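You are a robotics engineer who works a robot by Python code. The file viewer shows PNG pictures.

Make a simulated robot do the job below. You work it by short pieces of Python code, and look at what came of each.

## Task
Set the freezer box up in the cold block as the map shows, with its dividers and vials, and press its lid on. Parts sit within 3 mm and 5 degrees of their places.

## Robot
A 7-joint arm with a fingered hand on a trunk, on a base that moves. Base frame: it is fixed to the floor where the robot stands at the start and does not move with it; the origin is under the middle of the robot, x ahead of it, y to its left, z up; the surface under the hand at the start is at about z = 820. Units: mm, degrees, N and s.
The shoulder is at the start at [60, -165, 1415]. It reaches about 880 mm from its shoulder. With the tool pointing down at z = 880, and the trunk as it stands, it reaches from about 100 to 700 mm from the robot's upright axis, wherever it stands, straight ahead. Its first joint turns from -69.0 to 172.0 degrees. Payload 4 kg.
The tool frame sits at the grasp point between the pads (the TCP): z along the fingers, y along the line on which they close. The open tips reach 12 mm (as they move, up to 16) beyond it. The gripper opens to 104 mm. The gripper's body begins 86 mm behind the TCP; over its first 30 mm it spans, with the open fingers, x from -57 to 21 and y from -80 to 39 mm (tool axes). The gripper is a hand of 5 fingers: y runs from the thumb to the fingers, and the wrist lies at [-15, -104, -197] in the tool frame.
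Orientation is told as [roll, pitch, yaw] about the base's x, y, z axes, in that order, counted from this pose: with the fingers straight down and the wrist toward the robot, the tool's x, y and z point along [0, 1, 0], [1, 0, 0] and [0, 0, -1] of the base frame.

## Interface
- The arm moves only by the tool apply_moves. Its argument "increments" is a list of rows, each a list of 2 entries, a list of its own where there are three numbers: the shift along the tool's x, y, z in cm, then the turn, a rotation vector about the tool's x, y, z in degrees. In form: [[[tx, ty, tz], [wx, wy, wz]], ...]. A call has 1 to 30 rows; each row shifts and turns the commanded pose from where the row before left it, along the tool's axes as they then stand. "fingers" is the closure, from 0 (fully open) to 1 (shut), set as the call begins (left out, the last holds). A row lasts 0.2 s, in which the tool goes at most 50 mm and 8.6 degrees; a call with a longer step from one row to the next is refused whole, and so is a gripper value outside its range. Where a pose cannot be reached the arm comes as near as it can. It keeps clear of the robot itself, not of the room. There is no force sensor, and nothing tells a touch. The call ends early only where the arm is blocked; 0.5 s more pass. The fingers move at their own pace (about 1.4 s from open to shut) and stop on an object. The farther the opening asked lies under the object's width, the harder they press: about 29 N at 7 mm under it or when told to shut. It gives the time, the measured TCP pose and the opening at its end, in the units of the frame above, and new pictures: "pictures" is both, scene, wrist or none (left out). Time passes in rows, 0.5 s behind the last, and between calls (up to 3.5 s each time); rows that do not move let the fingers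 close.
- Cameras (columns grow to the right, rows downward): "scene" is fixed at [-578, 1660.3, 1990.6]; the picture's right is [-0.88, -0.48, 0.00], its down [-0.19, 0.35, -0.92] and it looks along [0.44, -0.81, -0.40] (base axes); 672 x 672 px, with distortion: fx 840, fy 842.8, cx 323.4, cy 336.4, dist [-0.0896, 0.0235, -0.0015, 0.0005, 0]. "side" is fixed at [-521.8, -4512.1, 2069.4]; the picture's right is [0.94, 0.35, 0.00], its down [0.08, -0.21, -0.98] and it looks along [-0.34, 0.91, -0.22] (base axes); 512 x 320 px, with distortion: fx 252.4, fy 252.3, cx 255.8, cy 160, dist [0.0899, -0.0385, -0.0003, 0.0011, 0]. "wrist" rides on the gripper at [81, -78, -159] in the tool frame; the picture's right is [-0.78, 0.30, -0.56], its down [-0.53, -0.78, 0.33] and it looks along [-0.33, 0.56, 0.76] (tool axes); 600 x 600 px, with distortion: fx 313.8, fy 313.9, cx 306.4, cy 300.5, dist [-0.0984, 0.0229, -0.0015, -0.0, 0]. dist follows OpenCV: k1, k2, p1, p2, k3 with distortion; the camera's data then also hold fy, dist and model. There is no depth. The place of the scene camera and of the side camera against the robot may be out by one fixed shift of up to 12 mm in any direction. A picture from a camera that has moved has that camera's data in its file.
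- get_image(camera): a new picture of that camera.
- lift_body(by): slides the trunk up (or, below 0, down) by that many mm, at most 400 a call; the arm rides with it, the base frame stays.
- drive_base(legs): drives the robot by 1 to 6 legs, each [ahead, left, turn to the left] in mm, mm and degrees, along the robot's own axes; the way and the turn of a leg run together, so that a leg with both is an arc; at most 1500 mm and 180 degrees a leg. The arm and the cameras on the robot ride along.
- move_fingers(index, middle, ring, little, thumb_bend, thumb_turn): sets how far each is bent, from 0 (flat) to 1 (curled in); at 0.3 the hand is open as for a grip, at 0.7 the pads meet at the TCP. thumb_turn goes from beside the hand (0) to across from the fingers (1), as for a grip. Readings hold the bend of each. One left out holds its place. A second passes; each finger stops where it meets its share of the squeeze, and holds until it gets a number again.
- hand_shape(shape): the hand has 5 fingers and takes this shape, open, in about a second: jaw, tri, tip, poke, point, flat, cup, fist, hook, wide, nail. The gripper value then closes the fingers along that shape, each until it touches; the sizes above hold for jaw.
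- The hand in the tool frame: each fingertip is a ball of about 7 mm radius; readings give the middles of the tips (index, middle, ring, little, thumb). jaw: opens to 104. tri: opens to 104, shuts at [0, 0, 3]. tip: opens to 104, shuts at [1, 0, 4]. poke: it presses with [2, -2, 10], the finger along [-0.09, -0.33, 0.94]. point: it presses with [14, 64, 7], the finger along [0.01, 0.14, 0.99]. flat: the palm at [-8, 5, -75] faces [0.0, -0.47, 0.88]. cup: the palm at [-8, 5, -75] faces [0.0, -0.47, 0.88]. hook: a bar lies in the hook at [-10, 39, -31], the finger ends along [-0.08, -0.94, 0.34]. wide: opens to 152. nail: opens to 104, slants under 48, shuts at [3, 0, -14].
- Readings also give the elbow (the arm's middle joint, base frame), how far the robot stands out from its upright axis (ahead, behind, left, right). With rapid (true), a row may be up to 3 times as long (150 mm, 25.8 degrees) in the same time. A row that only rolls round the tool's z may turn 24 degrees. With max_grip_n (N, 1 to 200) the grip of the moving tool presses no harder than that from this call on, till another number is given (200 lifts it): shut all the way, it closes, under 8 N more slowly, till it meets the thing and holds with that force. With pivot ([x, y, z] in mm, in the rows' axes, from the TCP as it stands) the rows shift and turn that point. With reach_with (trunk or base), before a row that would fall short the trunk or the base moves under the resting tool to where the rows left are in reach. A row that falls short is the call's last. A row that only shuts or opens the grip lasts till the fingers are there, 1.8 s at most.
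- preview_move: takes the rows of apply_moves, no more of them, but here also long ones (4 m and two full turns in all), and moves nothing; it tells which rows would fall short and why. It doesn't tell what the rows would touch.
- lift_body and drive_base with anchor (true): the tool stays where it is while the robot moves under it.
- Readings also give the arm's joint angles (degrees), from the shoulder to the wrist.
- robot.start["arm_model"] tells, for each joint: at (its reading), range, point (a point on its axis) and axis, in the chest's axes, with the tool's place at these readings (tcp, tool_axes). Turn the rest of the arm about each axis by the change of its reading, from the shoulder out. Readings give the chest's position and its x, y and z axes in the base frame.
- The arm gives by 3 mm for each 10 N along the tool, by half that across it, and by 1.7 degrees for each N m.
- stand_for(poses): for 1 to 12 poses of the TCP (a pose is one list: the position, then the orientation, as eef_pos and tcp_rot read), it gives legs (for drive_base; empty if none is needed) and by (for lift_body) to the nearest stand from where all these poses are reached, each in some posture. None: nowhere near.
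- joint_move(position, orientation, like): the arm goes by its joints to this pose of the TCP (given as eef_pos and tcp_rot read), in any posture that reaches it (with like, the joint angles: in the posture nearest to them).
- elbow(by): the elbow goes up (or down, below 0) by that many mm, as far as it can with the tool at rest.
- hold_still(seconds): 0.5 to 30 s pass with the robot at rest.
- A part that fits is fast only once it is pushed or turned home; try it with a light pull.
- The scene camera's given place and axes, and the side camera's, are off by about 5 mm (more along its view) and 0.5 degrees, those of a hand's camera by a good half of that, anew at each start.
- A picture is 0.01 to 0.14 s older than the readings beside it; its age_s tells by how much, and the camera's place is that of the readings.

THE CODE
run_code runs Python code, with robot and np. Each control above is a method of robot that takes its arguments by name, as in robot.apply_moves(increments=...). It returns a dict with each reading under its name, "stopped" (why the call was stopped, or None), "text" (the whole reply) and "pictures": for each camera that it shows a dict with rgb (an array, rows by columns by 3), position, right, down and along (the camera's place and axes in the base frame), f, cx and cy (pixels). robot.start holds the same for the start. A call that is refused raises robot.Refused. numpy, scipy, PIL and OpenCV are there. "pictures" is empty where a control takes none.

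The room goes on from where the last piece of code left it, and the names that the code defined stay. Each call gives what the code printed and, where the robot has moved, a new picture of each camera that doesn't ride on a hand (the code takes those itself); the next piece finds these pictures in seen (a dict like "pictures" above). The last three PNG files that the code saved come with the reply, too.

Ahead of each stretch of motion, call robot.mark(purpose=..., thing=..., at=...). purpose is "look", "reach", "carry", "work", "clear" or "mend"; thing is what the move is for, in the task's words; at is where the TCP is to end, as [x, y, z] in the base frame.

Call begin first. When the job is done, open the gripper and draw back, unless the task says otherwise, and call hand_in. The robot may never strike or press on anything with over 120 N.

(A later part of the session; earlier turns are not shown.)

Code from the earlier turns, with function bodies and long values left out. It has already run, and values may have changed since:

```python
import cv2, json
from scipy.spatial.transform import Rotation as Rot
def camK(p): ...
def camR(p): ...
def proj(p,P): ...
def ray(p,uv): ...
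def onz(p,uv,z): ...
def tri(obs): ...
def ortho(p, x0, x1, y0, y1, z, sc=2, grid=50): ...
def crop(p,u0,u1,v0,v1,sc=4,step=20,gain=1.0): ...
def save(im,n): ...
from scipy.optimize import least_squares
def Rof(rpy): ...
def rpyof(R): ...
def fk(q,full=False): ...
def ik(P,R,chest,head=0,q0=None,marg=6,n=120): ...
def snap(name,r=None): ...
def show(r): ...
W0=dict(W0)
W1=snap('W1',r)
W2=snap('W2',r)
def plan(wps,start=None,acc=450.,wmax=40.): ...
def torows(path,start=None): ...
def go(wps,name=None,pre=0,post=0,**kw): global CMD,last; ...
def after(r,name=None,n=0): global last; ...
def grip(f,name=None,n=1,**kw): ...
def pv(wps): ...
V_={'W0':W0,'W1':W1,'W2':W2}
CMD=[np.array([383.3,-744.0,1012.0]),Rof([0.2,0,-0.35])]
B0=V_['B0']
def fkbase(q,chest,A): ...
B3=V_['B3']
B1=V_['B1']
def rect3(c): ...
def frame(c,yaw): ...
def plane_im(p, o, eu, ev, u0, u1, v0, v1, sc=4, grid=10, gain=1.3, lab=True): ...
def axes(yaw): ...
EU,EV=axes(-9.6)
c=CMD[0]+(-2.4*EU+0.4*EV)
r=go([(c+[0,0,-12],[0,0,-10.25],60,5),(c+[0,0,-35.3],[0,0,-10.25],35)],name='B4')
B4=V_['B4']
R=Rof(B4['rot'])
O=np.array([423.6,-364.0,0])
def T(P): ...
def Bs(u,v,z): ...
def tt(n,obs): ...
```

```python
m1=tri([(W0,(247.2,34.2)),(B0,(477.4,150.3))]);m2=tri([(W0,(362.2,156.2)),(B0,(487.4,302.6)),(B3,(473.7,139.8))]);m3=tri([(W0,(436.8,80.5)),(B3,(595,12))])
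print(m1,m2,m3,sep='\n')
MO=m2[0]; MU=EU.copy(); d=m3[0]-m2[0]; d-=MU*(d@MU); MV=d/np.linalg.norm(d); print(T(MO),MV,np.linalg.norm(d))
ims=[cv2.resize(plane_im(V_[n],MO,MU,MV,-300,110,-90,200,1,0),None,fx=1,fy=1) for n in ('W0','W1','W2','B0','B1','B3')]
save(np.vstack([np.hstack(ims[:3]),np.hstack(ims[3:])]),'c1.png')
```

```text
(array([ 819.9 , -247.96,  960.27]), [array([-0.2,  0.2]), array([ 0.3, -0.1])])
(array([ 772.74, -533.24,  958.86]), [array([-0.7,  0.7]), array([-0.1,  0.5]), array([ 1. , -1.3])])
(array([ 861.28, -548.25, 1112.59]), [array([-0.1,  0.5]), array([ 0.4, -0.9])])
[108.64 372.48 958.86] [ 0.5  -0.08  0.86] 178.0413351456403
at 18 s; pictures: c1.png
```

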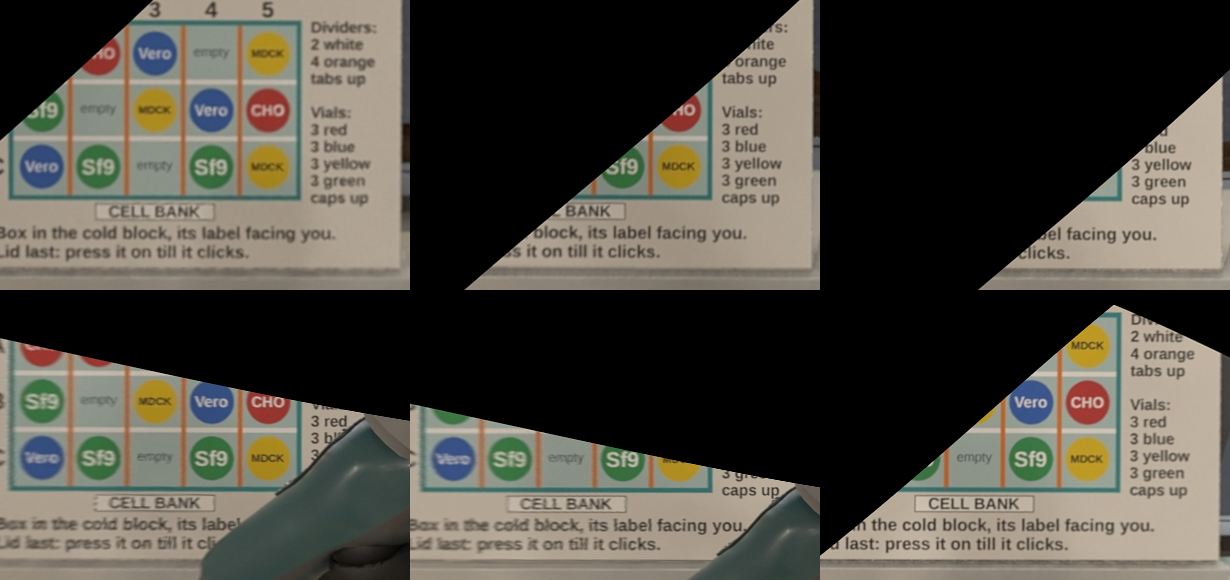

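```python
from scipy.sparse import lil_matrix
CM0=np.array([81,-78,-159.])
CR0=Rot.from_matrix([camR(p)@Rof(p['rot']) for p in V_.values()]).mean().as_matrix()
def prep(p):
    if 'raw' not in p:
        p['raw']={k:np.array(p[k]) for k in ('position','right','down','along')}
        Rc=camR(p); R1=CR0.T@Rc; R2=Rof(p['rot']).T
        p['Rm']=Rot.from_matrix([R1.T,R1.T,R2.T]).mean().as_matrix()
        p['Pm']=0.5*(p['eef']+p['position']-R1.T@CM0)
        p['P']=p['Pm'].copy();p['R']=p['Rm'].copy()
        p['gray']=cv2.cvtColor(p['rgb'],cv2.COLOR_RGB2GRAY).astype(np.float32)
        p['obs']={}
        setcam(p)
MOUNT=np.zeros(6)
def campose(P,R,m):
    return P+R@(CM0+m[:3]), Rot.from_rotvec(np.radians(m[3:])).as_matrix()@CR0@R.T
def setcam(p):
    c,Rc=campose(p['P'],p['R'],MOUNT); p['position']=c;p['right'],p['down'],p['along']=Rc
HM=np.zeros((600,600),np.uint8)
cv2.fillPoly(HM,[np.array([(372,243),(420,236),(490,280),(600,355),(600,600),(505,600),(485,515),(425,470),(410,425),(350,455),(300,475),(250,478),(245,430),(300,395),(318,360),(300,330),(295,275),(340,245)])],1)
def patch(p,X,eu,ev,h,res):
    g=np.arange(-h,h+1)*res; U,Vv=np.meshgrid(g,g)
    P=X+U.ravel()[:,None]*eu+Vv.ravel()[:,None]*ev
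    c=(P-p['position'])@np.array(p['along'])
    if c.min()<20: return None
    if (np.linalg.norm(P-p['position'],axis=1)/c).max()>1.9: return None
    uv=proj(p,P).astype(np.float32)
    if uv.min()<1 or uv.max()>598: return None
    if HM[uv[:,1].astype(int),uv[:,0].astype(int)].mean()>0.02: return None
    uv=uv.reshape(U.shape+(2,))
    return cv2.remap(p['gray'],uv[...,0],uv[...,1],cv2.INTER_LINEAR)
LM=[]
def addlm(p,o,eu,ev,u0,u1,v0,v1,res,h=10,n=60,md=12,q=0.03,tag=''):
    im=plane_im(p,o,eu,ev,u0,u1,v0,v1,1/res,0,1); g=cv2.cvtColor(im,cv2.COLOR_RGB2GRAY)
    mask=cv2.erode((g>0).astype(np.uint8),np.ones((2*h+1,2*h+1),np.uint8))
    pts=cv2.goodFeaturesToTrack(g,n*3,q,md,mask=mask,blockSize=9); k=0
    for x,y in ([] if pts is None else pts.reshape(-1,2)):
        X=np.array(o)+(u0+(x+.5)*res)*eu+(v1-(y+.5)*res)*ev
        t=patch(p,X,eu,ev,h,res)
        if t is None or t.std()<2.0: continue
        LM.append(dict(X=X,eu=eu,ev=ev,res=res,h=h,t=t,tag=tag,ref=p['name'],on=True)); p['obs'][len(LM)-1]=proj(p,X)[0]; k+=1
        if k>=n: break
    return k
def track(p,sr=6,th=0.85):
    k=0
    for i,l in enumerate(LM):
        if l['ref']==p['name'] or not l['on']: continue
        p['obs'].pop(i,None)
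        w=patch(p,l['X'],l['eu'],l['ev'],l['h']+sr,l['res'])
        if w is None: continue
        c=cv2.matchTemplate(cv2.GaussianBlur(w,(0,0),.8),cv2.GaussianBlur(l['t'],(0,0),.8),cv2.TM_CCOEFF_NORMED)
        y,x=np.unravel_index(c.argmax(),c.shape)
        if c[y,x]<th or min(x,y)==0 or max(x,y)==2*sr: continue
        g=np.array([c[y,x+1]-c[y,x-1],c[y+1,x]-c[y-1,x]])/2
        H=np.array([[c[y,x+1]+c[y,x-1]-2*c[y,x],(c[y+1,x+1]+c[y-1,x-1]-c[y+1,x-1]-c[y-1,x+1])/4],[0,c[y+1,x]+c[y-1,x]-2*c[y,x]]]);H[1,0]=H[0,1]
        if np.linalg.eigvalsh(-H).min()<0.008: continue
        d=-np.linalg.solve(H,g)
        if np.abs(d).max()>1: continue
        X=l['X']+((x-sr+d[0])*l['eu']+(y-sr+d[1])*l['ev'])*l['res']
        p['obs'][i]=proj(p,X)[0];k+=1
    return k
DIST=np.array(W0['dist'])
def pj(c,dk=np.zeros(4)):
    x=c[:,0]/c[:,2]; y=c[:,1]/c[:,2]; k1,k2,p1,p2,k3=DIST; r2=x*x+y*y
    d=1+(k1+dk[3])*r2+k2*r2*r2
    return np.stack([(313.8+dk[0])*(x*d+2*p1*x*y+p2*(r2+2*x*x))+306.4+dk[1],(313.9+dk[0])*(y*d+p1*(r2+2*y*y)+2*p2*x*y)+300.5+dk[2]],1)
DK=np.zeros(4)
def BA(views,sp=0.6,sr=0.08,spx=0.25,intr=False,verb=True):
    global MOUNT,DK
    cnt={}
    for p in views:
        for i in p['obs']: cnt[i]=cnt.get(i,0)+1
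    ids=[i for i in cnt if cnt[i]>=2]; ix={i:k for k,i in enumerate(ids)}
    ob=[(j,ix[i],*uv) for j,p in enumerate(views) for i,uv in p['obs'].items() if i in ix]; ob=np.array(ob); J=ob[:,0].astype(int);I=ob[:,1].astype(int);UV=ob[:,2:]
    nv=len(views);nl=len(ids); X0=np.array([LM[i]['X'] for i in ids])
    x0=np.r_[MOUNT,DK,np.concatenate([np.r_[p['P']-p['Pm'],np.degrees(Rot.from_matrix(p['R']@p['Rm'].T).as_rotvec())] for p in views]),np.zeros(3*nl)]
    Pm=np.array([p['Pm'] for p in views]);Rm=np.array([p['Rm'] for p in views])
    SP=np.array([[p.get('sp',sp)]*3+[sr]*3 for p in views])
    def f(x):
        m=x[:6];dk=x[6:10];d=x[10:10+6*nv].reshape(-1,6);dX=x[10+6*nv:].reshape(-1,3)
        R=Rot.from_rotvec(np.radians(d[:,3:])).as_matrix()@Rm; C=Pm+d[:,:3]+R@(CM0+m[:3]); Rc=(Rot.from_rotvec(np.radians(m[3:])).as_matrix()@CR0)@R.transpose(0,2,1)
        c=np.einsum('nij,nj->ni',Rc[J],X0[I]+dX[I]-C[J]); e=(pj(c,dk)-UV)/spx
        n=np.linalg.norm(e,axis=1,keepdims=True)+1e-9; e=e*np.sqrt(np.log1p((n/1.5)**2))*1.5/n
        return np.r_[e.ravel(),m/[2.5,2.5,2.5,.35,.35,.35],dk/([3,3,3,.01] if intr else [1e-3,1e-3,1e-3,1e-6]),(d/SP).ravel(),dX.ravel()/100]
    S=lil_matrix((2*len(ob)+len(x0),len(x0)),dtype=int)
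    for k in range(len(ob)):
        S[2*k:2*k+2,:10]=1;S[2*k:2*k+2,10+6*J[k]:16+6*J[k]]=1;S[2*k:2*k+2,10+6*nv+3*I[k]:13+6*nv+3*I[k]]=1
    S[2*len(ob)+np.arange(len(x0)),np.arange(len(x0))]=1
    from scipy.optimize._numdiff import approx_derivative,group_columns
    from scipy.sparse.linalg import spsolve
    import scipy.sparse as sps
    S=S.tocsr();G=group_columns(S);x=x0;lam=1e-4;r0=f(x)
    for it in range(40):
        Jm=approx_derivative(f,x,method='2-point',abs_step=1e-6,sparsity=(S,G)); H=(Jm.T@Jm).tocsc()
        for _ in range(8):
            dx=spsolve(H+lam*sps.diags(H.diagonal()),-Jm.T@r0); r1=f(x+dx)
            if r1@r1<r0@r0: break
            lam*=10
        else: break
        imp=r0@r0-r1@r1; x=x+dx;r0=r1;lam=max(lam/10,1e-9)
        if imp<0.02: break
    MOUNT=x[:6];DK=x[6:10];d=x[10:10+6*nv].reshape(-1,6)
    cov=np.linalg.inv(H.toarray())
    for k,i in enumerate(ids): LM[i]['X']=X0[k]+x[10+6*nv+3*k:13+6*nv+3*k];LM[i]['n']=cnt[i]
    for p,dd in zip(views,d):
        p['P']=p['Pm']+dd[:3];p['R']=Rot.from_rotvec(np.radians(dd[3:])).as_matrix()@p['Rm'];setcam(p);setintr(p)
        e=[np.linalg.norm(proj(p,LM[i]['X'])[0]-uv) for i,uv in p['obs'].items() if i in ix]
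        if verb: print(p['name'],len(e),'med',np.round(np.median(e),2) if e else None,dd,(p['P']-p['cmd']) if 'cmd' in p else '')
    print('mount',MOUNT,'+-',np.sqrt(np.diag(cov))[:6],'dk',DK*[1,1,1,100],'cost',r0@r0,len(ob))
def setintr(p):
    p['f']=313.8+DK[0];p['fy']=313.9+DK[0];p['cx']=306.4+DK[1];p['cy']=300.5+DK[2];p['dist']=DIST+[DK[3],0,0,0,0]
for p in V_.values(): prep(p)
print(addlm(W0,MO,MU,MV,-300,100,-65,200,1.2,10,50,14,tag='map'))
print(addlm(B3,MO,MU,MV,-300,100,-65,200,1.0,10,50,14,tag='map'))
print(addlm(B0,MO,MU,MV,-300,100,-65,200,1.0,10,40,14,tag='map'))
ex,ey=np.array([1.,0,0]),np.array([0,1.,0])
print(addlm(W0,[0,0,0],ex,ey,-400,600,-1300,500,4,12,50,16,tag='floor'))
print(addlm(B3,[0,0,0],ex,ey,-400,600,-1500,500,3.5,12,25,16,tag='floor'))
print(addlm(W2,[0,0,0],ex,ey,-400,600,-1500,500,4,12,25,16,tag='floor'))
print(addlm(W0,Bs(0,0,848.5),EU,EV,-110,110,-80,80,1.0,8,8,12,tag='block'))
print(addlm(B0,Bs(0,0,848.5),EU,EV,-110,110,-80,80,0.8,8,8,12,tag='block'))
for p in V_.values(): print(p['name'],track(p,7))
BA(list(V_.values()))
```

```text
50
50
40
40
25
20
8
8
W0 92
W1 64
W2 20
B0 46
B1 78
B2 78
B3 60
B4 85
W0 142 med 0.05 [-0.17  0.23 -0.37 -0.02 -0.03 -0.13] 
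W1 64 med 0.07 [-0.02  0.08  0.33 -0.05  0.07  0.01] 
W2 26 med 0.05 [ 0.11  0.    0.16  0.01  0.02 -0.  ] 
B0 89 med 0.06 [-0.13 -0.68 -0.18 -0.02 -0.02  0.06] [1.53 2.51 0.39]
B1 78 med 0.03 [ 0.02  0.29 -0.03  0.03  0.01  0.01] [ 0.89  2.42 -0.2 ]
B2 78 med 0.03 [ 0.14  0.33 -0.    0.03 -0.    0.01] [ 0.99  2.39 -0.08]
B3 120 med 0.04 [-0.42  0.08  0.36  0.02  0.01 -0.01] [-1.53  1.46 -0.51]
B4 85 med 0.04 [ 0.48 -0.33 -0.27  0.04 -0.04  0.05] [-0.56  0.34  1.29]
mount [ 0.78 -0.6   0.02 -0.01 -0.01  0.19] +- [0.71 0.6  2.39 0.09 0.06 0.1 ] dk [-0. -0. -0. -0.] cost 219.45936462618226 682
at 18 s; pictures: none, as the robot has not moved
```

```python
for p in V_.values(): track(p,4)
BA(list(V_.values()),verb=False)
tt('w far BR',[(B3,(161.5,155)),(W0,(141.5,146)),(B0,(303,106.5))])
tt('o4 BR',[(B3,(103,156)),(W0,(107,141)),(B0,(290,81.5))])
tt('o3 BR',[(B3,(67,184)),(W0,(84,152)),(B0,(268,62.5))])
tt('w near BR',[(B3,(65,246)),(W0,(77,179.5)),(B0,(238.5,49))])
tt('NR',[(W0,(188.3,342.8)),(B0,(34.1,54.5)),(B3,(328.7,504))])
tt('FL',[(W0,(144.5,187.8)),(B0,(253.1,79.9)),(B3,(192,239))])
tt('NL',[(W0,(65,241.5)),(B3,(77.8,395.3))])
tt('FR',[(W0,(242.8,278.2)),(B0,(172.1,155.5))])
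EZ=np.array([0,0,1.])
def vplane(p,v,u0,u1,z0=820,z1=890,sc=6,**k): return plane_im(p,Bs(0,v,0),EU,EZ,u0,u1,z0,z1,sc,**k)
save(np.vstack([vplane(B3,134.3,-310,-145),vplane(W0,134.3,-310,-145)]),'c1.png')
save(np.vstack([vplane(B3,94.5,-310,-145),vplane(W0,94.5,-310,-145)]),'c2.png')
save(np.vstack([vplane(B4,14.5,-310,-145),vplane(W0,14.5,-310,-145)]),'c3.png')
```

```text
mount [ 0.5  -0.63  0.   -0.02  0.    0.17] +- [0.72 0.59 2.39 0.09 0.06 0.1 ] dk [-0. -0. -0. -0.] cost 182.44457152473564 689
w far BR [-159.53  132.72  828.82] [[0.3, -0.2], [-0.1, -0.3], [-0.4, 0.1]]
o4 BR [-189.8    95.02  828.66] [[-0.1, -1.2], [0.2, -0.0], [-0.6, 0.1]]
o3 BR [-189.83   54.26  828.38] [[-0.5, -0.4], [0.3, 0.1], [-0.2, -0.0]]
w near BR [-160.41   14.3   828.27] [[0.1, -2.5], [0.1, 0.1], [-1.2, -0.1]]
NR [ 95.64 -66.61 845.86] [[0.3, -0.0], [0.4, 0.1], [-0.3, 0.6]]
FL [-93.49  64.65 847.13] [[-0.1, 0.6], [0.4, -0.2], [-0.0, -0.3]]
NL [-93.77 -66.9  845.37] [[0.2, -0.0], [-0.4, 0.1]]
FR [ 95.22  64.05 845.16] [[0.0, -0.1], [-0.1, 0.0]]
at 18 s; pictures: c1.png, c2.png, c3.png
```

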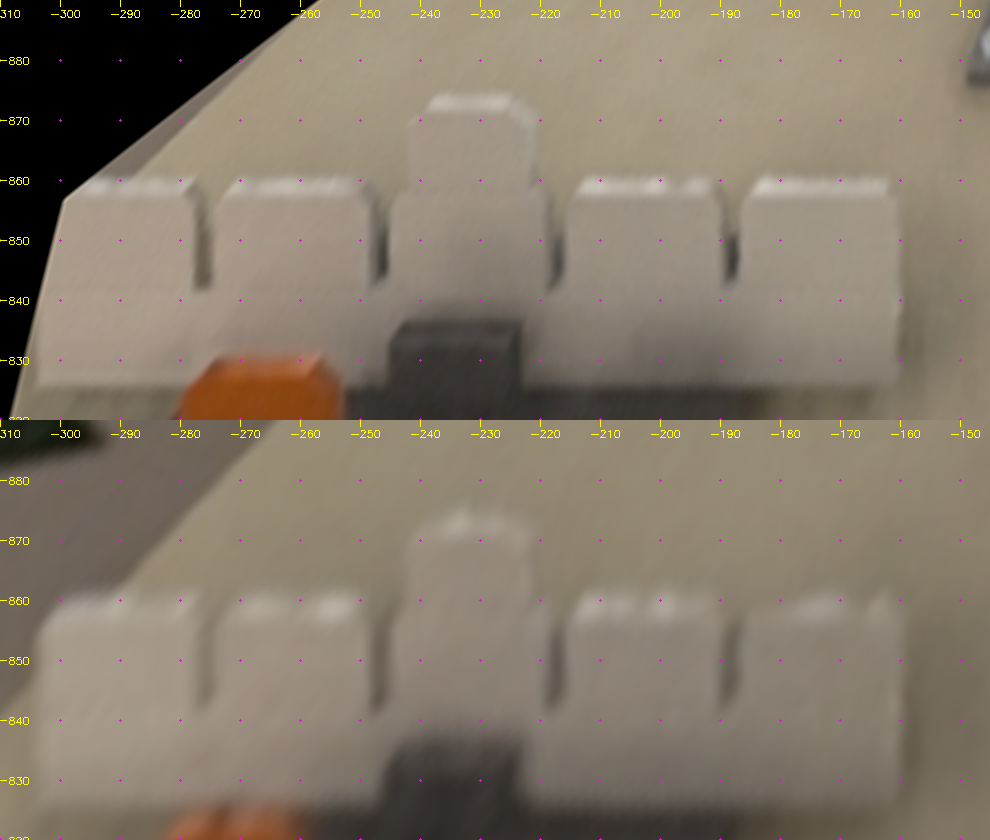

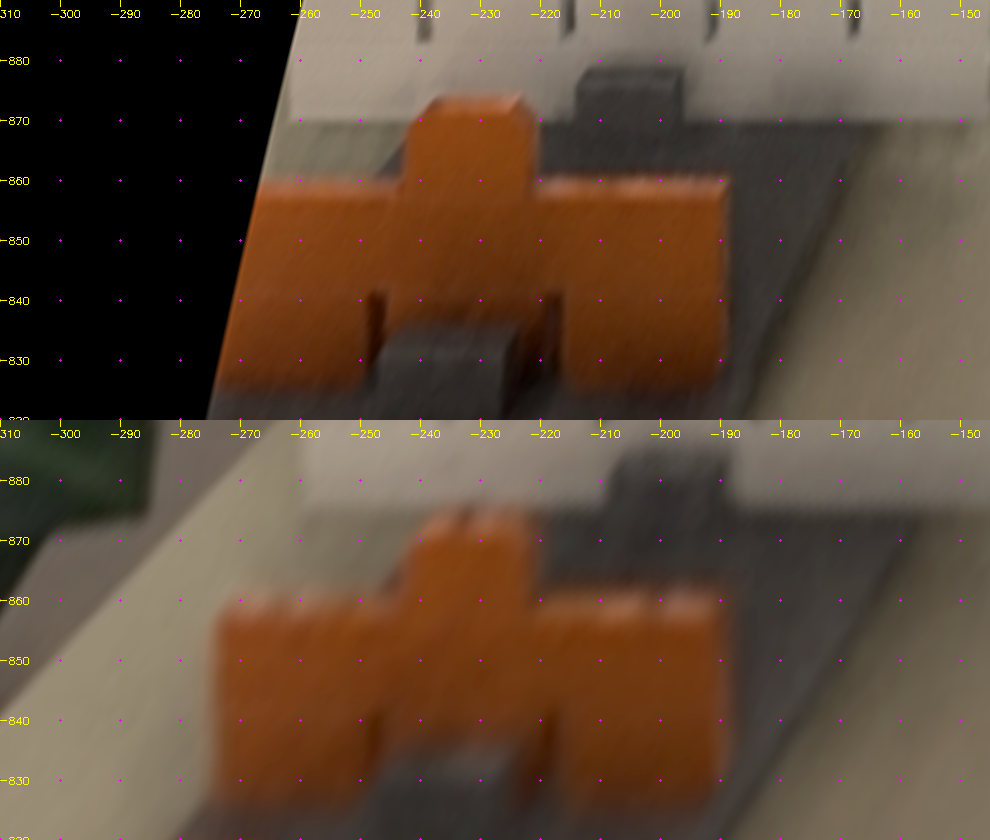

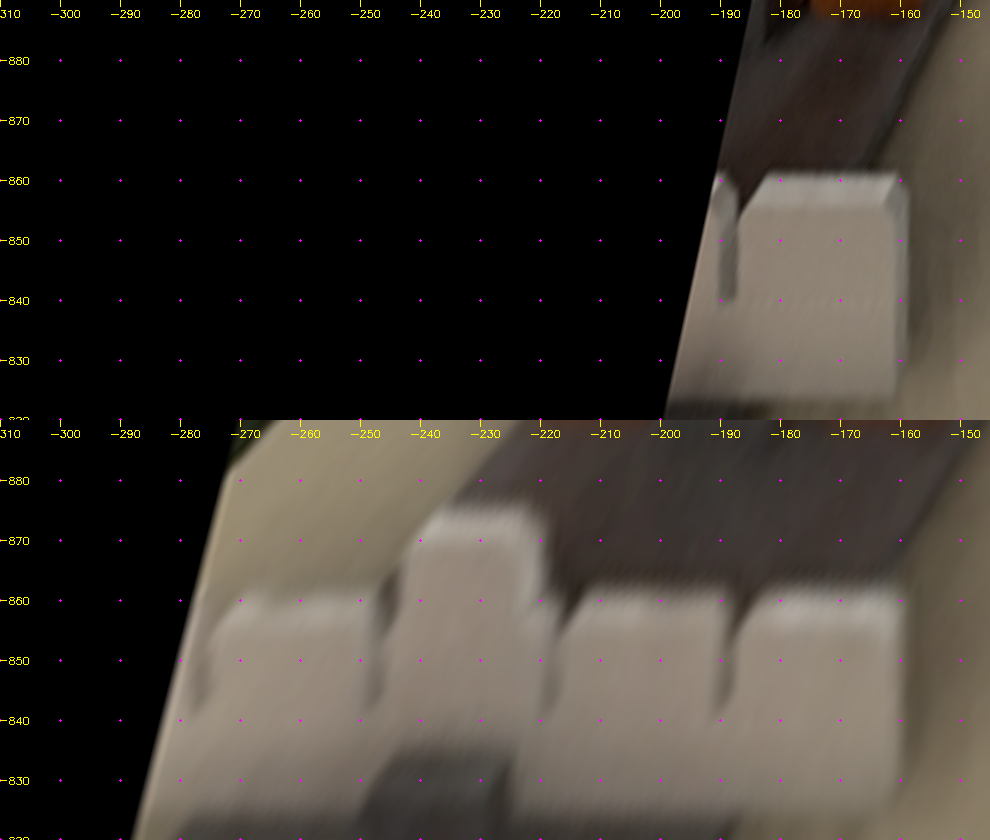

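```python
YAW=-9.6
def loc(p,verb=True,sr=7):
    """pose of one view from the landmarks"""
    prep(p)
    for it,srr in enumerate((sr,3)):
        track(p,srr)
        ids=[i for i in p['obs'] if LM[i].get('n',0)>=2 and LM[i]['on']]
        X=np.array([LM[i]['X'] for i in ids]).reshape(-1,3);UV=np.array([p['obs'][i] for i in ids]).reshape(-1,2)
        def f(d):
            R=Rot.from_rotvec(np.radians(d[3:])).as_matrix()@p['Rm']; C,Rc=campose(p['Pm']+d[:3],R,MOUNT)
            e=(pj((X-C)@Rc.T,DK)-UV)/0.25; n=np.linalg.norm(e,axis=1,keepdims=True)+1e-9; e=e*np.sqrt(np.log1p((n/1.5)**2))*1.5/n
            return np.r_[e.ravel(),d/([.6]*3+[.08]*3)]
        so=least_squares(f,np.r_[p['P']-p['Pm'],np.degrees(Rot.from_matrix(p['R']@p['Rm'].T).as_rotvec())]); d=so.x
        p['P']=p['Pm']+d[:3];p['R']=Rot.from_rotvec(np.radians(d[3:])).as_matrix()@p['Rm'];setcam(p);setintr(p)
    sd=np.sqrt(np.diag(np.linalg.inv(so.jac.T@so.jac)))
    if verb:
        e=np.linalg.norm(proj(p,X)-UV,axis=1) if len(X) else [0]
        print('  loc',p['name'],len(ids),'med',round(float(np.median(e)),2),'d',d,'sd',sd[:3],'TCP',T(p['P']),rpyof(p['R']),'off',p['P']-p['cmd'])
    return p
OFF=np.array([-1.3,1.3,-0.4])
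robot.mark(purpose='clear',thing='freezer box',at=Bs(-25,0,925).tolist())
c=CMD[0]
r=go([(c+[0,0,28],None,120,12),(Bs(-25,0,925)-OFF,[0,0,YAW],160)],name='B5',pre=2,fingers=0.0)
loc(V_['B5'])
robot.mark(purpose='reach',thing='white divider',at=Bs(-231.8,14.3,869.5).tolist())
r=go([(Bs(-205,13,922)-OFF,[0,0,YAW],220,25),(Bs(-231.8,14.3,897)-OFF,[0,0,YAW],120)],name='D0',fingers=0.78)
print(r['fingertips'],r['bend'],r['joint angles'])
loc(V_['D0'])
save(np.hstack([V_['B5']['rgb'],V_['D0']['rgb']]),'w.png')
```

```text
B5 rows 6 t 24.4 stop None cmd [ 429.07 -340.65  925.4 ] meas-cmd [-1.27  1.05  0.8 ] [-0.03 -0.2   0.1 ] grip 95.5
   !! ["joints allow a turn about the tool's z of: [30.0, -310.0]"]
  loc B5 126 med 0.05 d [-0.66 -0.53 -0.33  0.09  0.07 -0.05] sd [0.13 0.15 0.13] TCP [-24.02   0.69 926.51] [ 0.11 -0.14 -9.58] off [-0.79  0.22  1.11]
D0 rows 8 t 27.9 stop None cmd [ 477.66 -139.13  897.4 ] meas-cmd [-1.66  2.03 -1.5 ] [ 0.08 -0.12  0.1 ] grip 22.0
   !! ["joints allow a turn about the tool's z of: [20.0, -270.0]"]
[[8.3, 17.6, 4.7], [-9.4, 18.4, 4.2], [-25.5, -6.7, -55.1], [-36.7, -7.9, -61.5], [-0.2, -18.6, 2.4]] [0.61, 0.61, 0.95, 0.96, 0.62, 1.0] [7.3, -1.5, -58.0, 105.6, -28.8, -94.5, 61.2]
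  loc D0 95 med 0.07 d [-0.98 -1.16  0.84  0.02 -0.06 -0.01] sd [0.34 0.2  0.34] TCP [-231.21   13.93  896.6 ] [ 0.11 -0.21 -9.55] off [-1.76  0.78 -0.8 ]
at 28 s; pictures: scene, side, w.png
```

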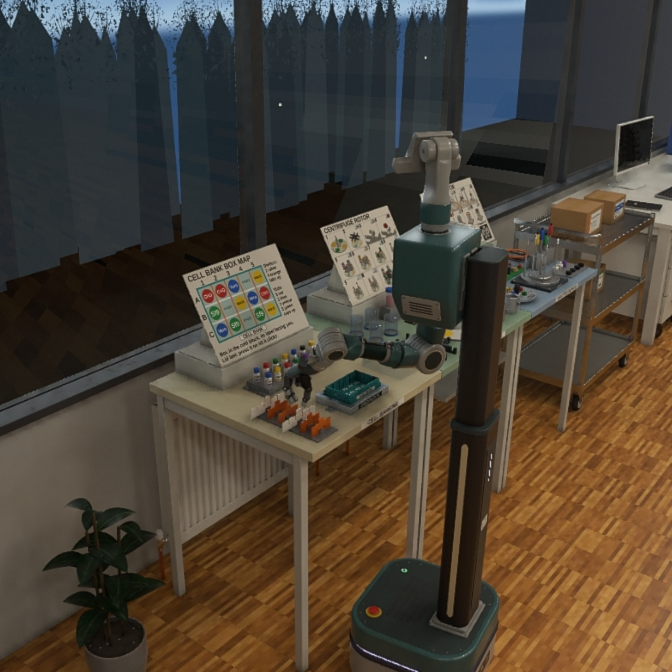

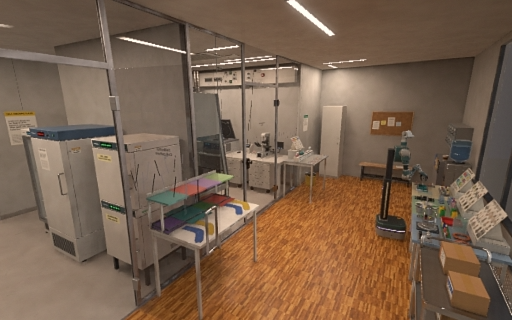

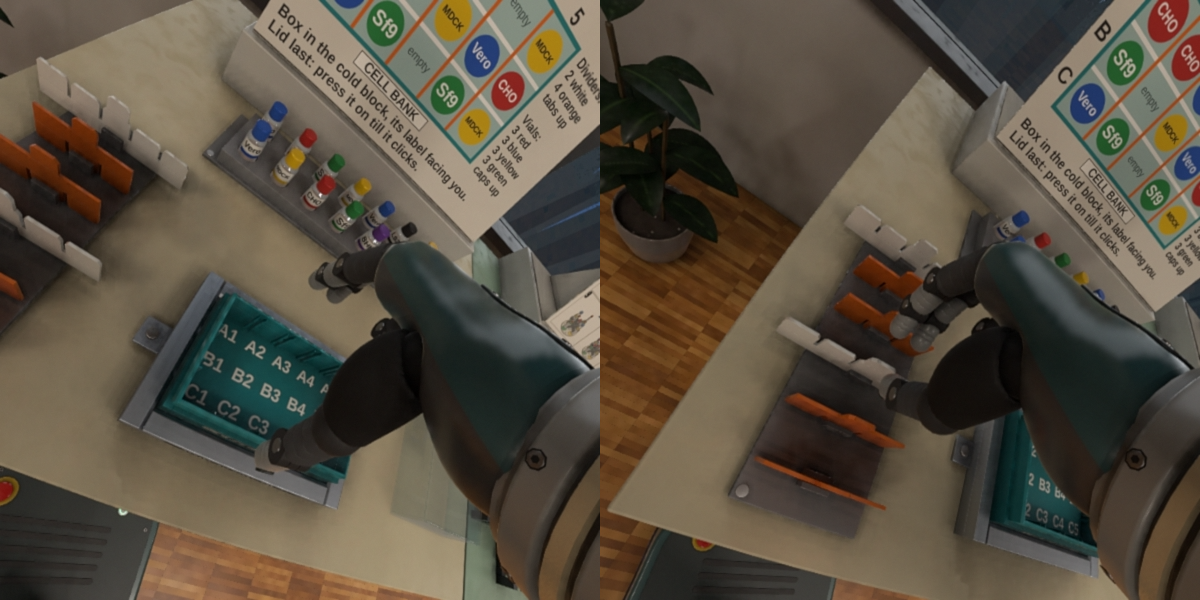

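```python
D0=V_['D0'];B5=V_['B5']
def overlay(p,u0,u1,v0,v1,sc,polys=(),balls=(),gain=1.5):
    im=crop(p,u0,u1,v0,v1,sc,20,gain).copy()
    f=lambda P: ((proj(p,P)-[u0,v0]+.5)*sc-.5)
    for pl in polys:
        pl=np.array(pl); P=np.concatenate([np.linspace(a,b,8) for a,b in zip(pl[:-1],pl[1:])])
        cv2.polylines(im,[np.round(f(P)*16).astype(np.int32)],False,(0,255,255),1,cv2.LINE_AA,4)
    for c,r_ in balls:
        d=c-p['position'];d/=np.linalg.norm(d);a=np.cross(d,[0,0,1]);a/=np.linalg.norm(a);b=np.cross(d,a);t=np.linspace(0,2*np.pi,40)[:,None]
        cv2.polylines(im,[np.round(f(c+r_*(np.cos(t)*a+np.sin(t)*b))*16).astype(np.int32)],True,(255,255,0),1,cv2.LINE_AA,4)
    return im
def tipballs(p,idx=(0,1,4)): return [(p['P']+p['R']@p['tips'][i],7.) for i in idx]
save(overlay(D0,160,380,250,450,5,balls=tipballs(D0)),'c1.png')
save(np.vstack([vplane(D0,13.1,-310,-145),vplane(B5,13.1,-310,-145)]),'c2.png')
save(plane_im(D0,Bs(0,0,859),EU,EV,-320,-170,-80,70,7),'c3.png')
```

```text
at 28 s; pictures: c1.png, c2.png, c3.png
```

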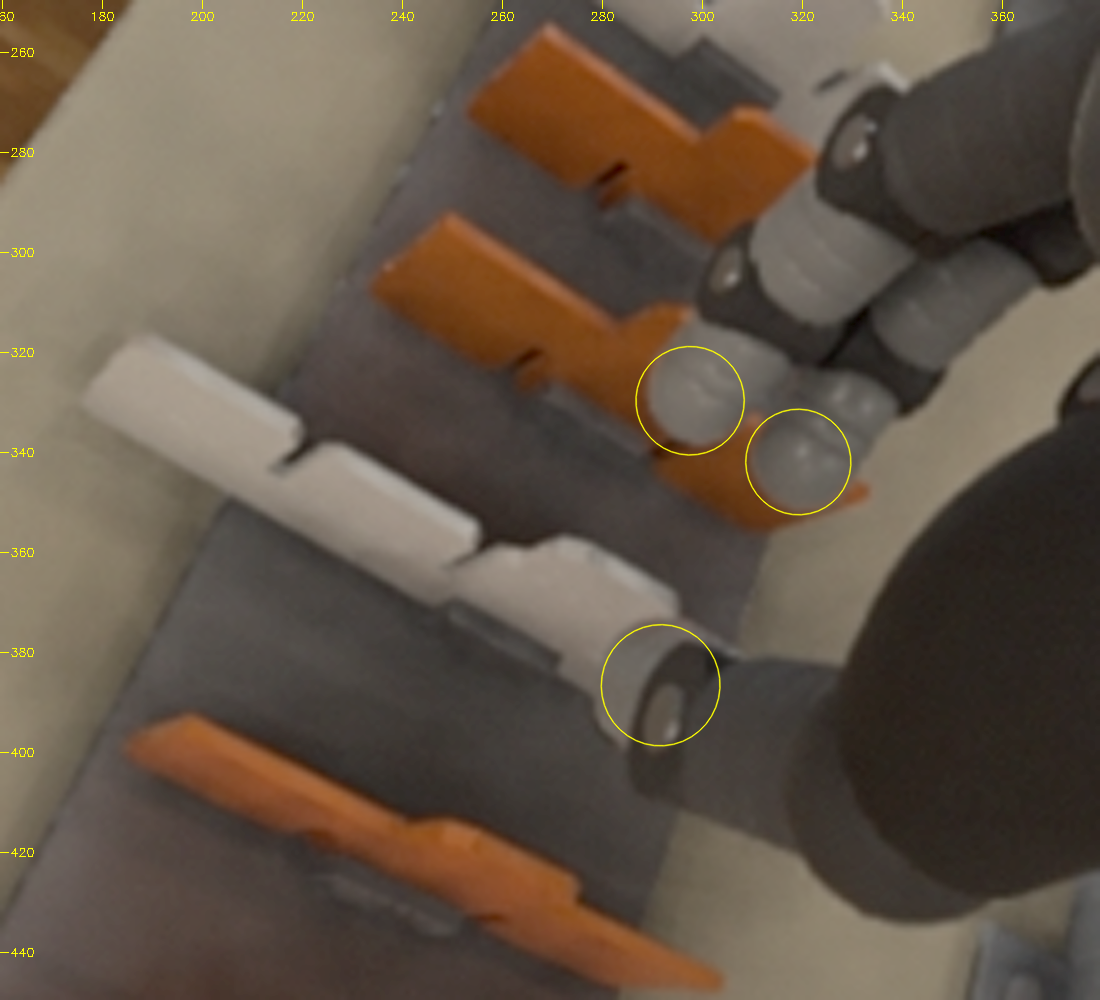

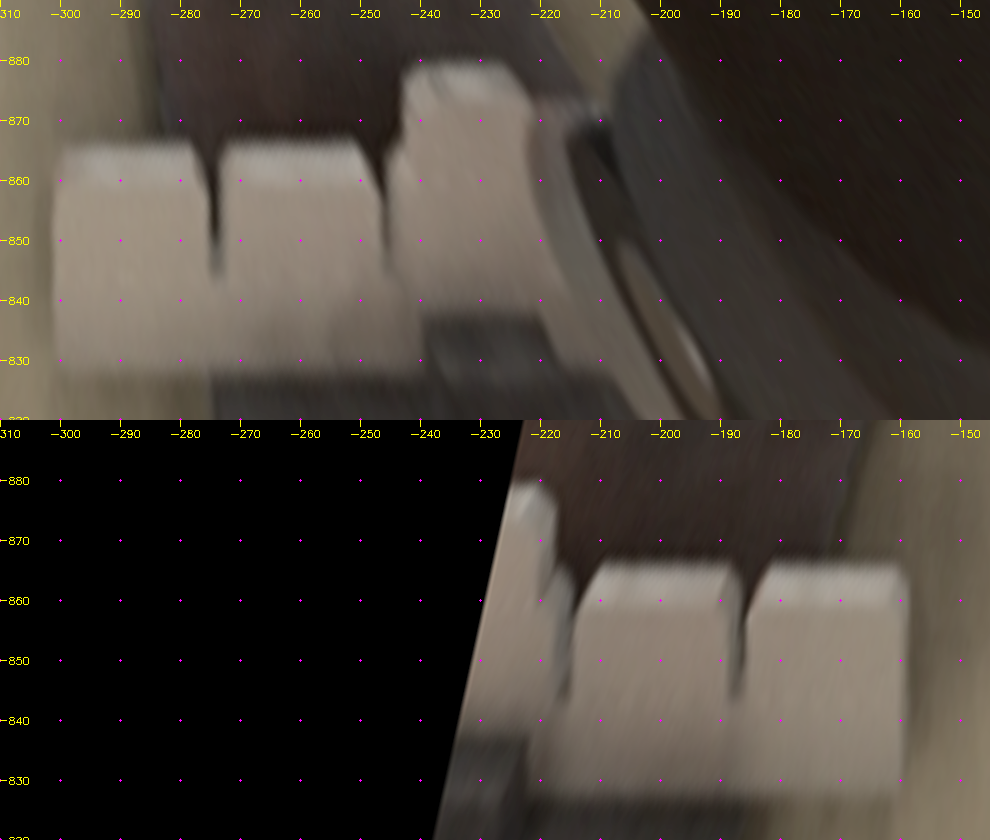

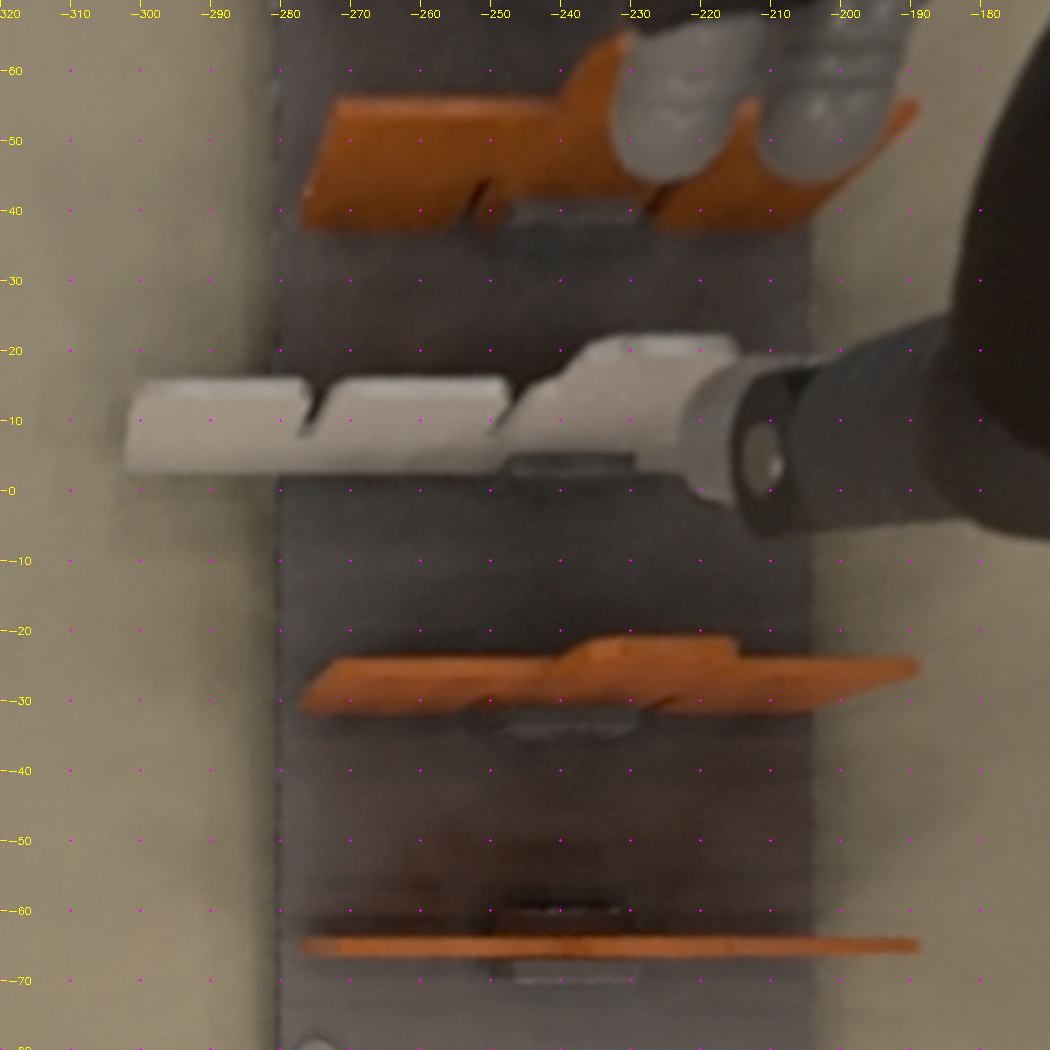

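```python
n0=len(LM)
print(addlm(B5,Bs(0,0,836),EU,EV,-66,70,-36,40,0.6,10,25,14,tag='boxfloor'))
print(addlm(D0,Bs(0,0,836),EU,EV,-30,70,-40,10,0.7,10,8,14,tag='boxfloor'))
print(addlm(D0,[0,0,0],ex,ey,-400,1200,-800,1200,3.5,12,40,16,tag='floor'))
print(addlm(D0,MO,MU,MV,-340,-100,-65,200,1.0,10,25,14,tag='map'))
def trackall(views,sr=5):
    for p in views:
        track(p,sr)
        if p['name'] in ('W0','W1','W2','B0','B1','B2','B3','B4'):
            for i in list(p['obs']):
                if LM[i]['tag'] in('boxfloor',): del p['obs'][i]
trackall(V_.values(),6)
BA(list(V_.values()))
for t in ('floor','boxfloor','block'):
    z=[l['X'][2] for l in LM if l['tag']==t and l.get('n',0)>=2]; print(t,len(z),np.percentile(z,[10,50,90]) if z else '')
```

```text
20
8
40
25
W0 162 med 0.05 [-0.17  0.37 -0.19 -0.03 -0.06 -0.1 ] 
W1 64 med 0.06 [-0.11  0.06  0.44 -0.08  0.06 -0.  ] 
W2 25 med 0.04 [ 0.14 -0.16  0.1  -0.01  0.01  0.  ] 
B0 115 med 0.06 [-0.1  -0.71 -0.2  -0.03 -0.01  0.05] [1.57 2.48 0.37]
B1 99 med 0.03 [ 0.01  0.31 -0.2   0.02  0.02 -0.01] [ 0.88  2.45 -0.37]
B2 98 med 0.03 [ 0.12  0.33 -0.17  0.02  0.01 -0.01] [ 0.97  2.4  -0.24]
B3 134 med 0.04 [-0.11  0.36  0.3   0.    0.01  0.02] [-1.22  1.73 -0.57]
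B4 91 med 0.04 [ 0.82 -0.01 -0.37  0.01 -0.03  0.07] [-0.22  0.66  1.19]
B5 143 med 0.03 [-0.31 -0.2  -0.43  0.07  0.05 -0.04] [-0.44  0.55  1.01]
D0 122 med 0.04 [-0.3  -0.36  0.71 -0.01 -0.06  0.01] [-1.08  1.57 -0.93]
mount [ 0.84 -0.95  0.07  0.07 -0.02  0.08] +- [0.64 0.54 2.37 0.07 0.05 0.07] dk [-0. -0. -0.  0.] cost 305.1020746977057 1053
floor 25 [-36.66   6.13  43.74]
boxfloor 0 
block 11 [842.05 844.3  845.42]
at 28 s; pictures: none, as the robot has not moved
```

```python
eu0,ev0=axes(79.7)
C0=np.array([597,-639.4,0.])
print(addlm(B1,C0+[0,0,826],eu0,ev0,-66,70,-36,40,0.7,10,25,14,tag='box0'))
def trackall(views,sr=5):
    for p in views:
        track(p,sr)
        for i in list(p['obs']):
            t=LM[i]['tag']
            if (t=='boxfloor' and p['name'] in ('W0','W1','W2','B0','B1','B2','B3','B4')) or (t=='box0' and p['name'] not in ('W1','W2','B0','B1')): del p['obs'][i]
trackall(V_.values(),6)
BA(list(V_.values()),verb=False)
z=[l['X'][2] for l in LM if l['tag']=='box0' and l.get('n',0)>=3]; print(np.round(z,1))
zf=np.median(z)
save(np.vstack([plane_im(p,C0+[0,0,zf],eu0,ev0,-80,80,-50,50,5) for p in (B0,B1)]),'c1.png')
save(np.vstack([np.hstack([plane_im(p,C0+[0,0,860],eu0,ev0,-85,85,-55,55,4) for p in ps]) for ps in ((B0,B1),(W1,W2))]),'c2.png')
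```

```text
15
mount [ 0.77 -0.89  0.05  0.07 -0.02  0.08] +- [0.54 0.54 2.36 0.07 0.05 0.07] dk [-0. -0. -0.  0.] cost 299.53648612122157 1093
[825.2 825.5 825.2 825.2 825.3 825.2 824.8 825.1]
at 28 s; pictures: c1.png, c2.png
```

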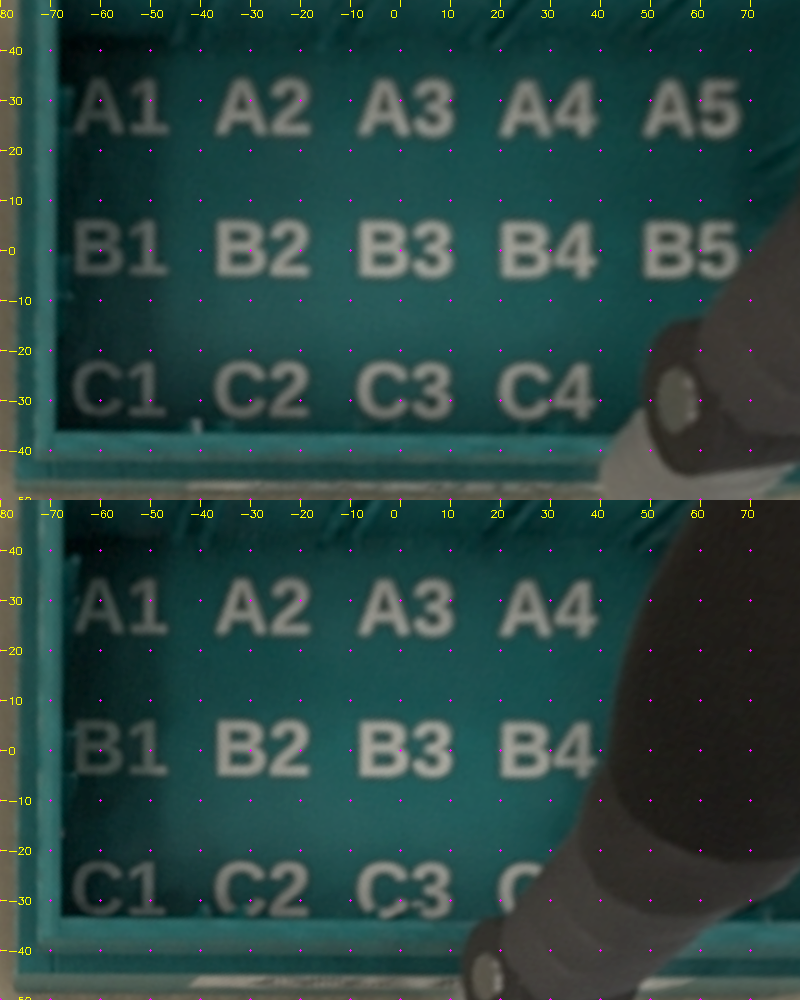

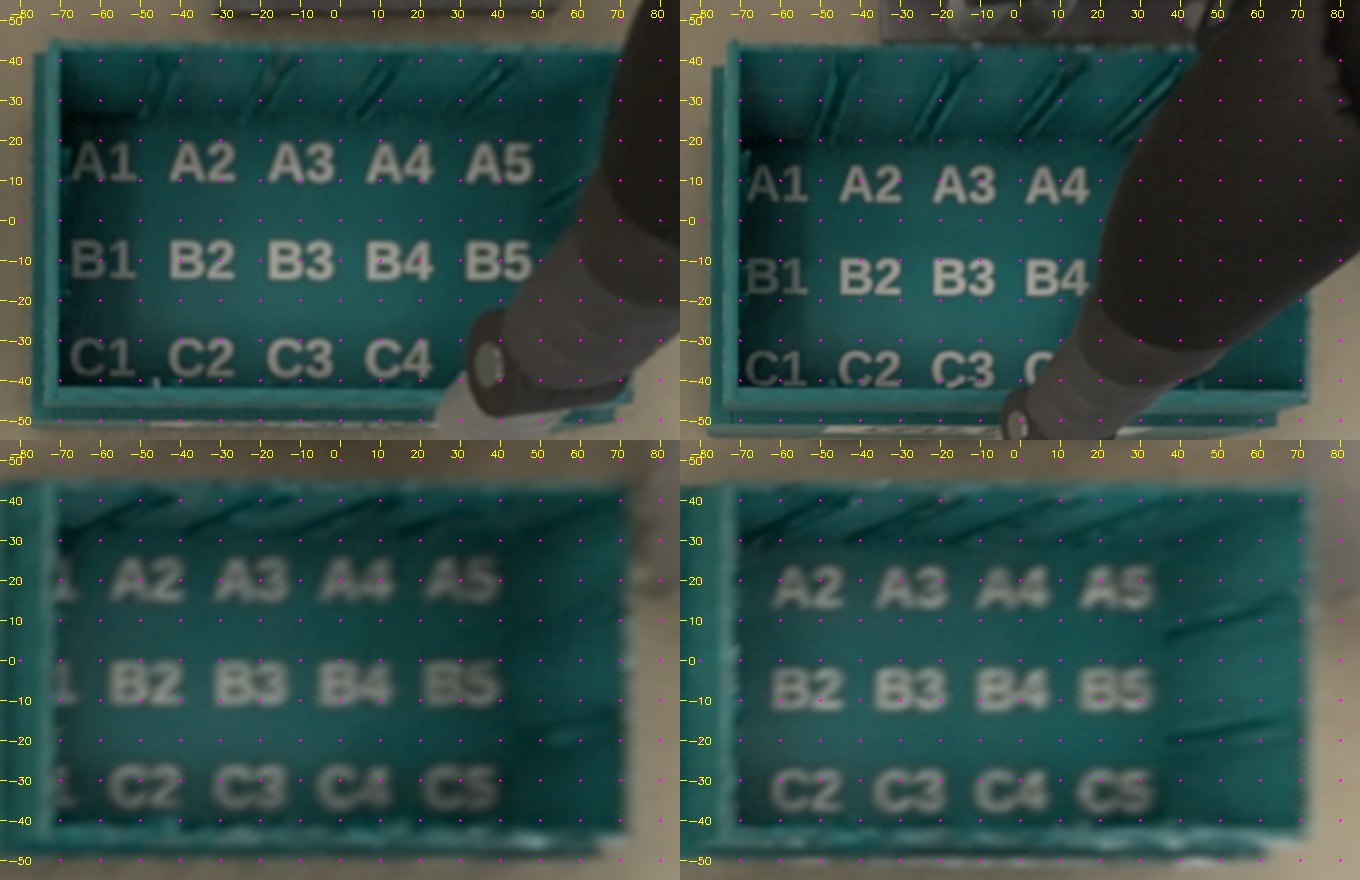

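```python
save(np.vstack([vplane(B5,133.9,-310,-150,820,880,7),vplane(B3,133.9,-310,-150,820,880,7)]),'c1.png')
save(np.vstack([np.hstack([vplane(p,v,-280,-180,820,880,6) for p in (B5,D0)]) for v in (93.9,53.9)]),'c2.png')
save(np.vstack([plane_im(B5,Bs(0,0,835.2),EU,EV,-80,80,-50,50,5),plane_im(D0,Bs(0,0,835.2),EU,EV,-80,80,-50,50,5)]),'c3.png')
```

```text
at 28 s; pictures: c1.png, c2.png, c3.png
```

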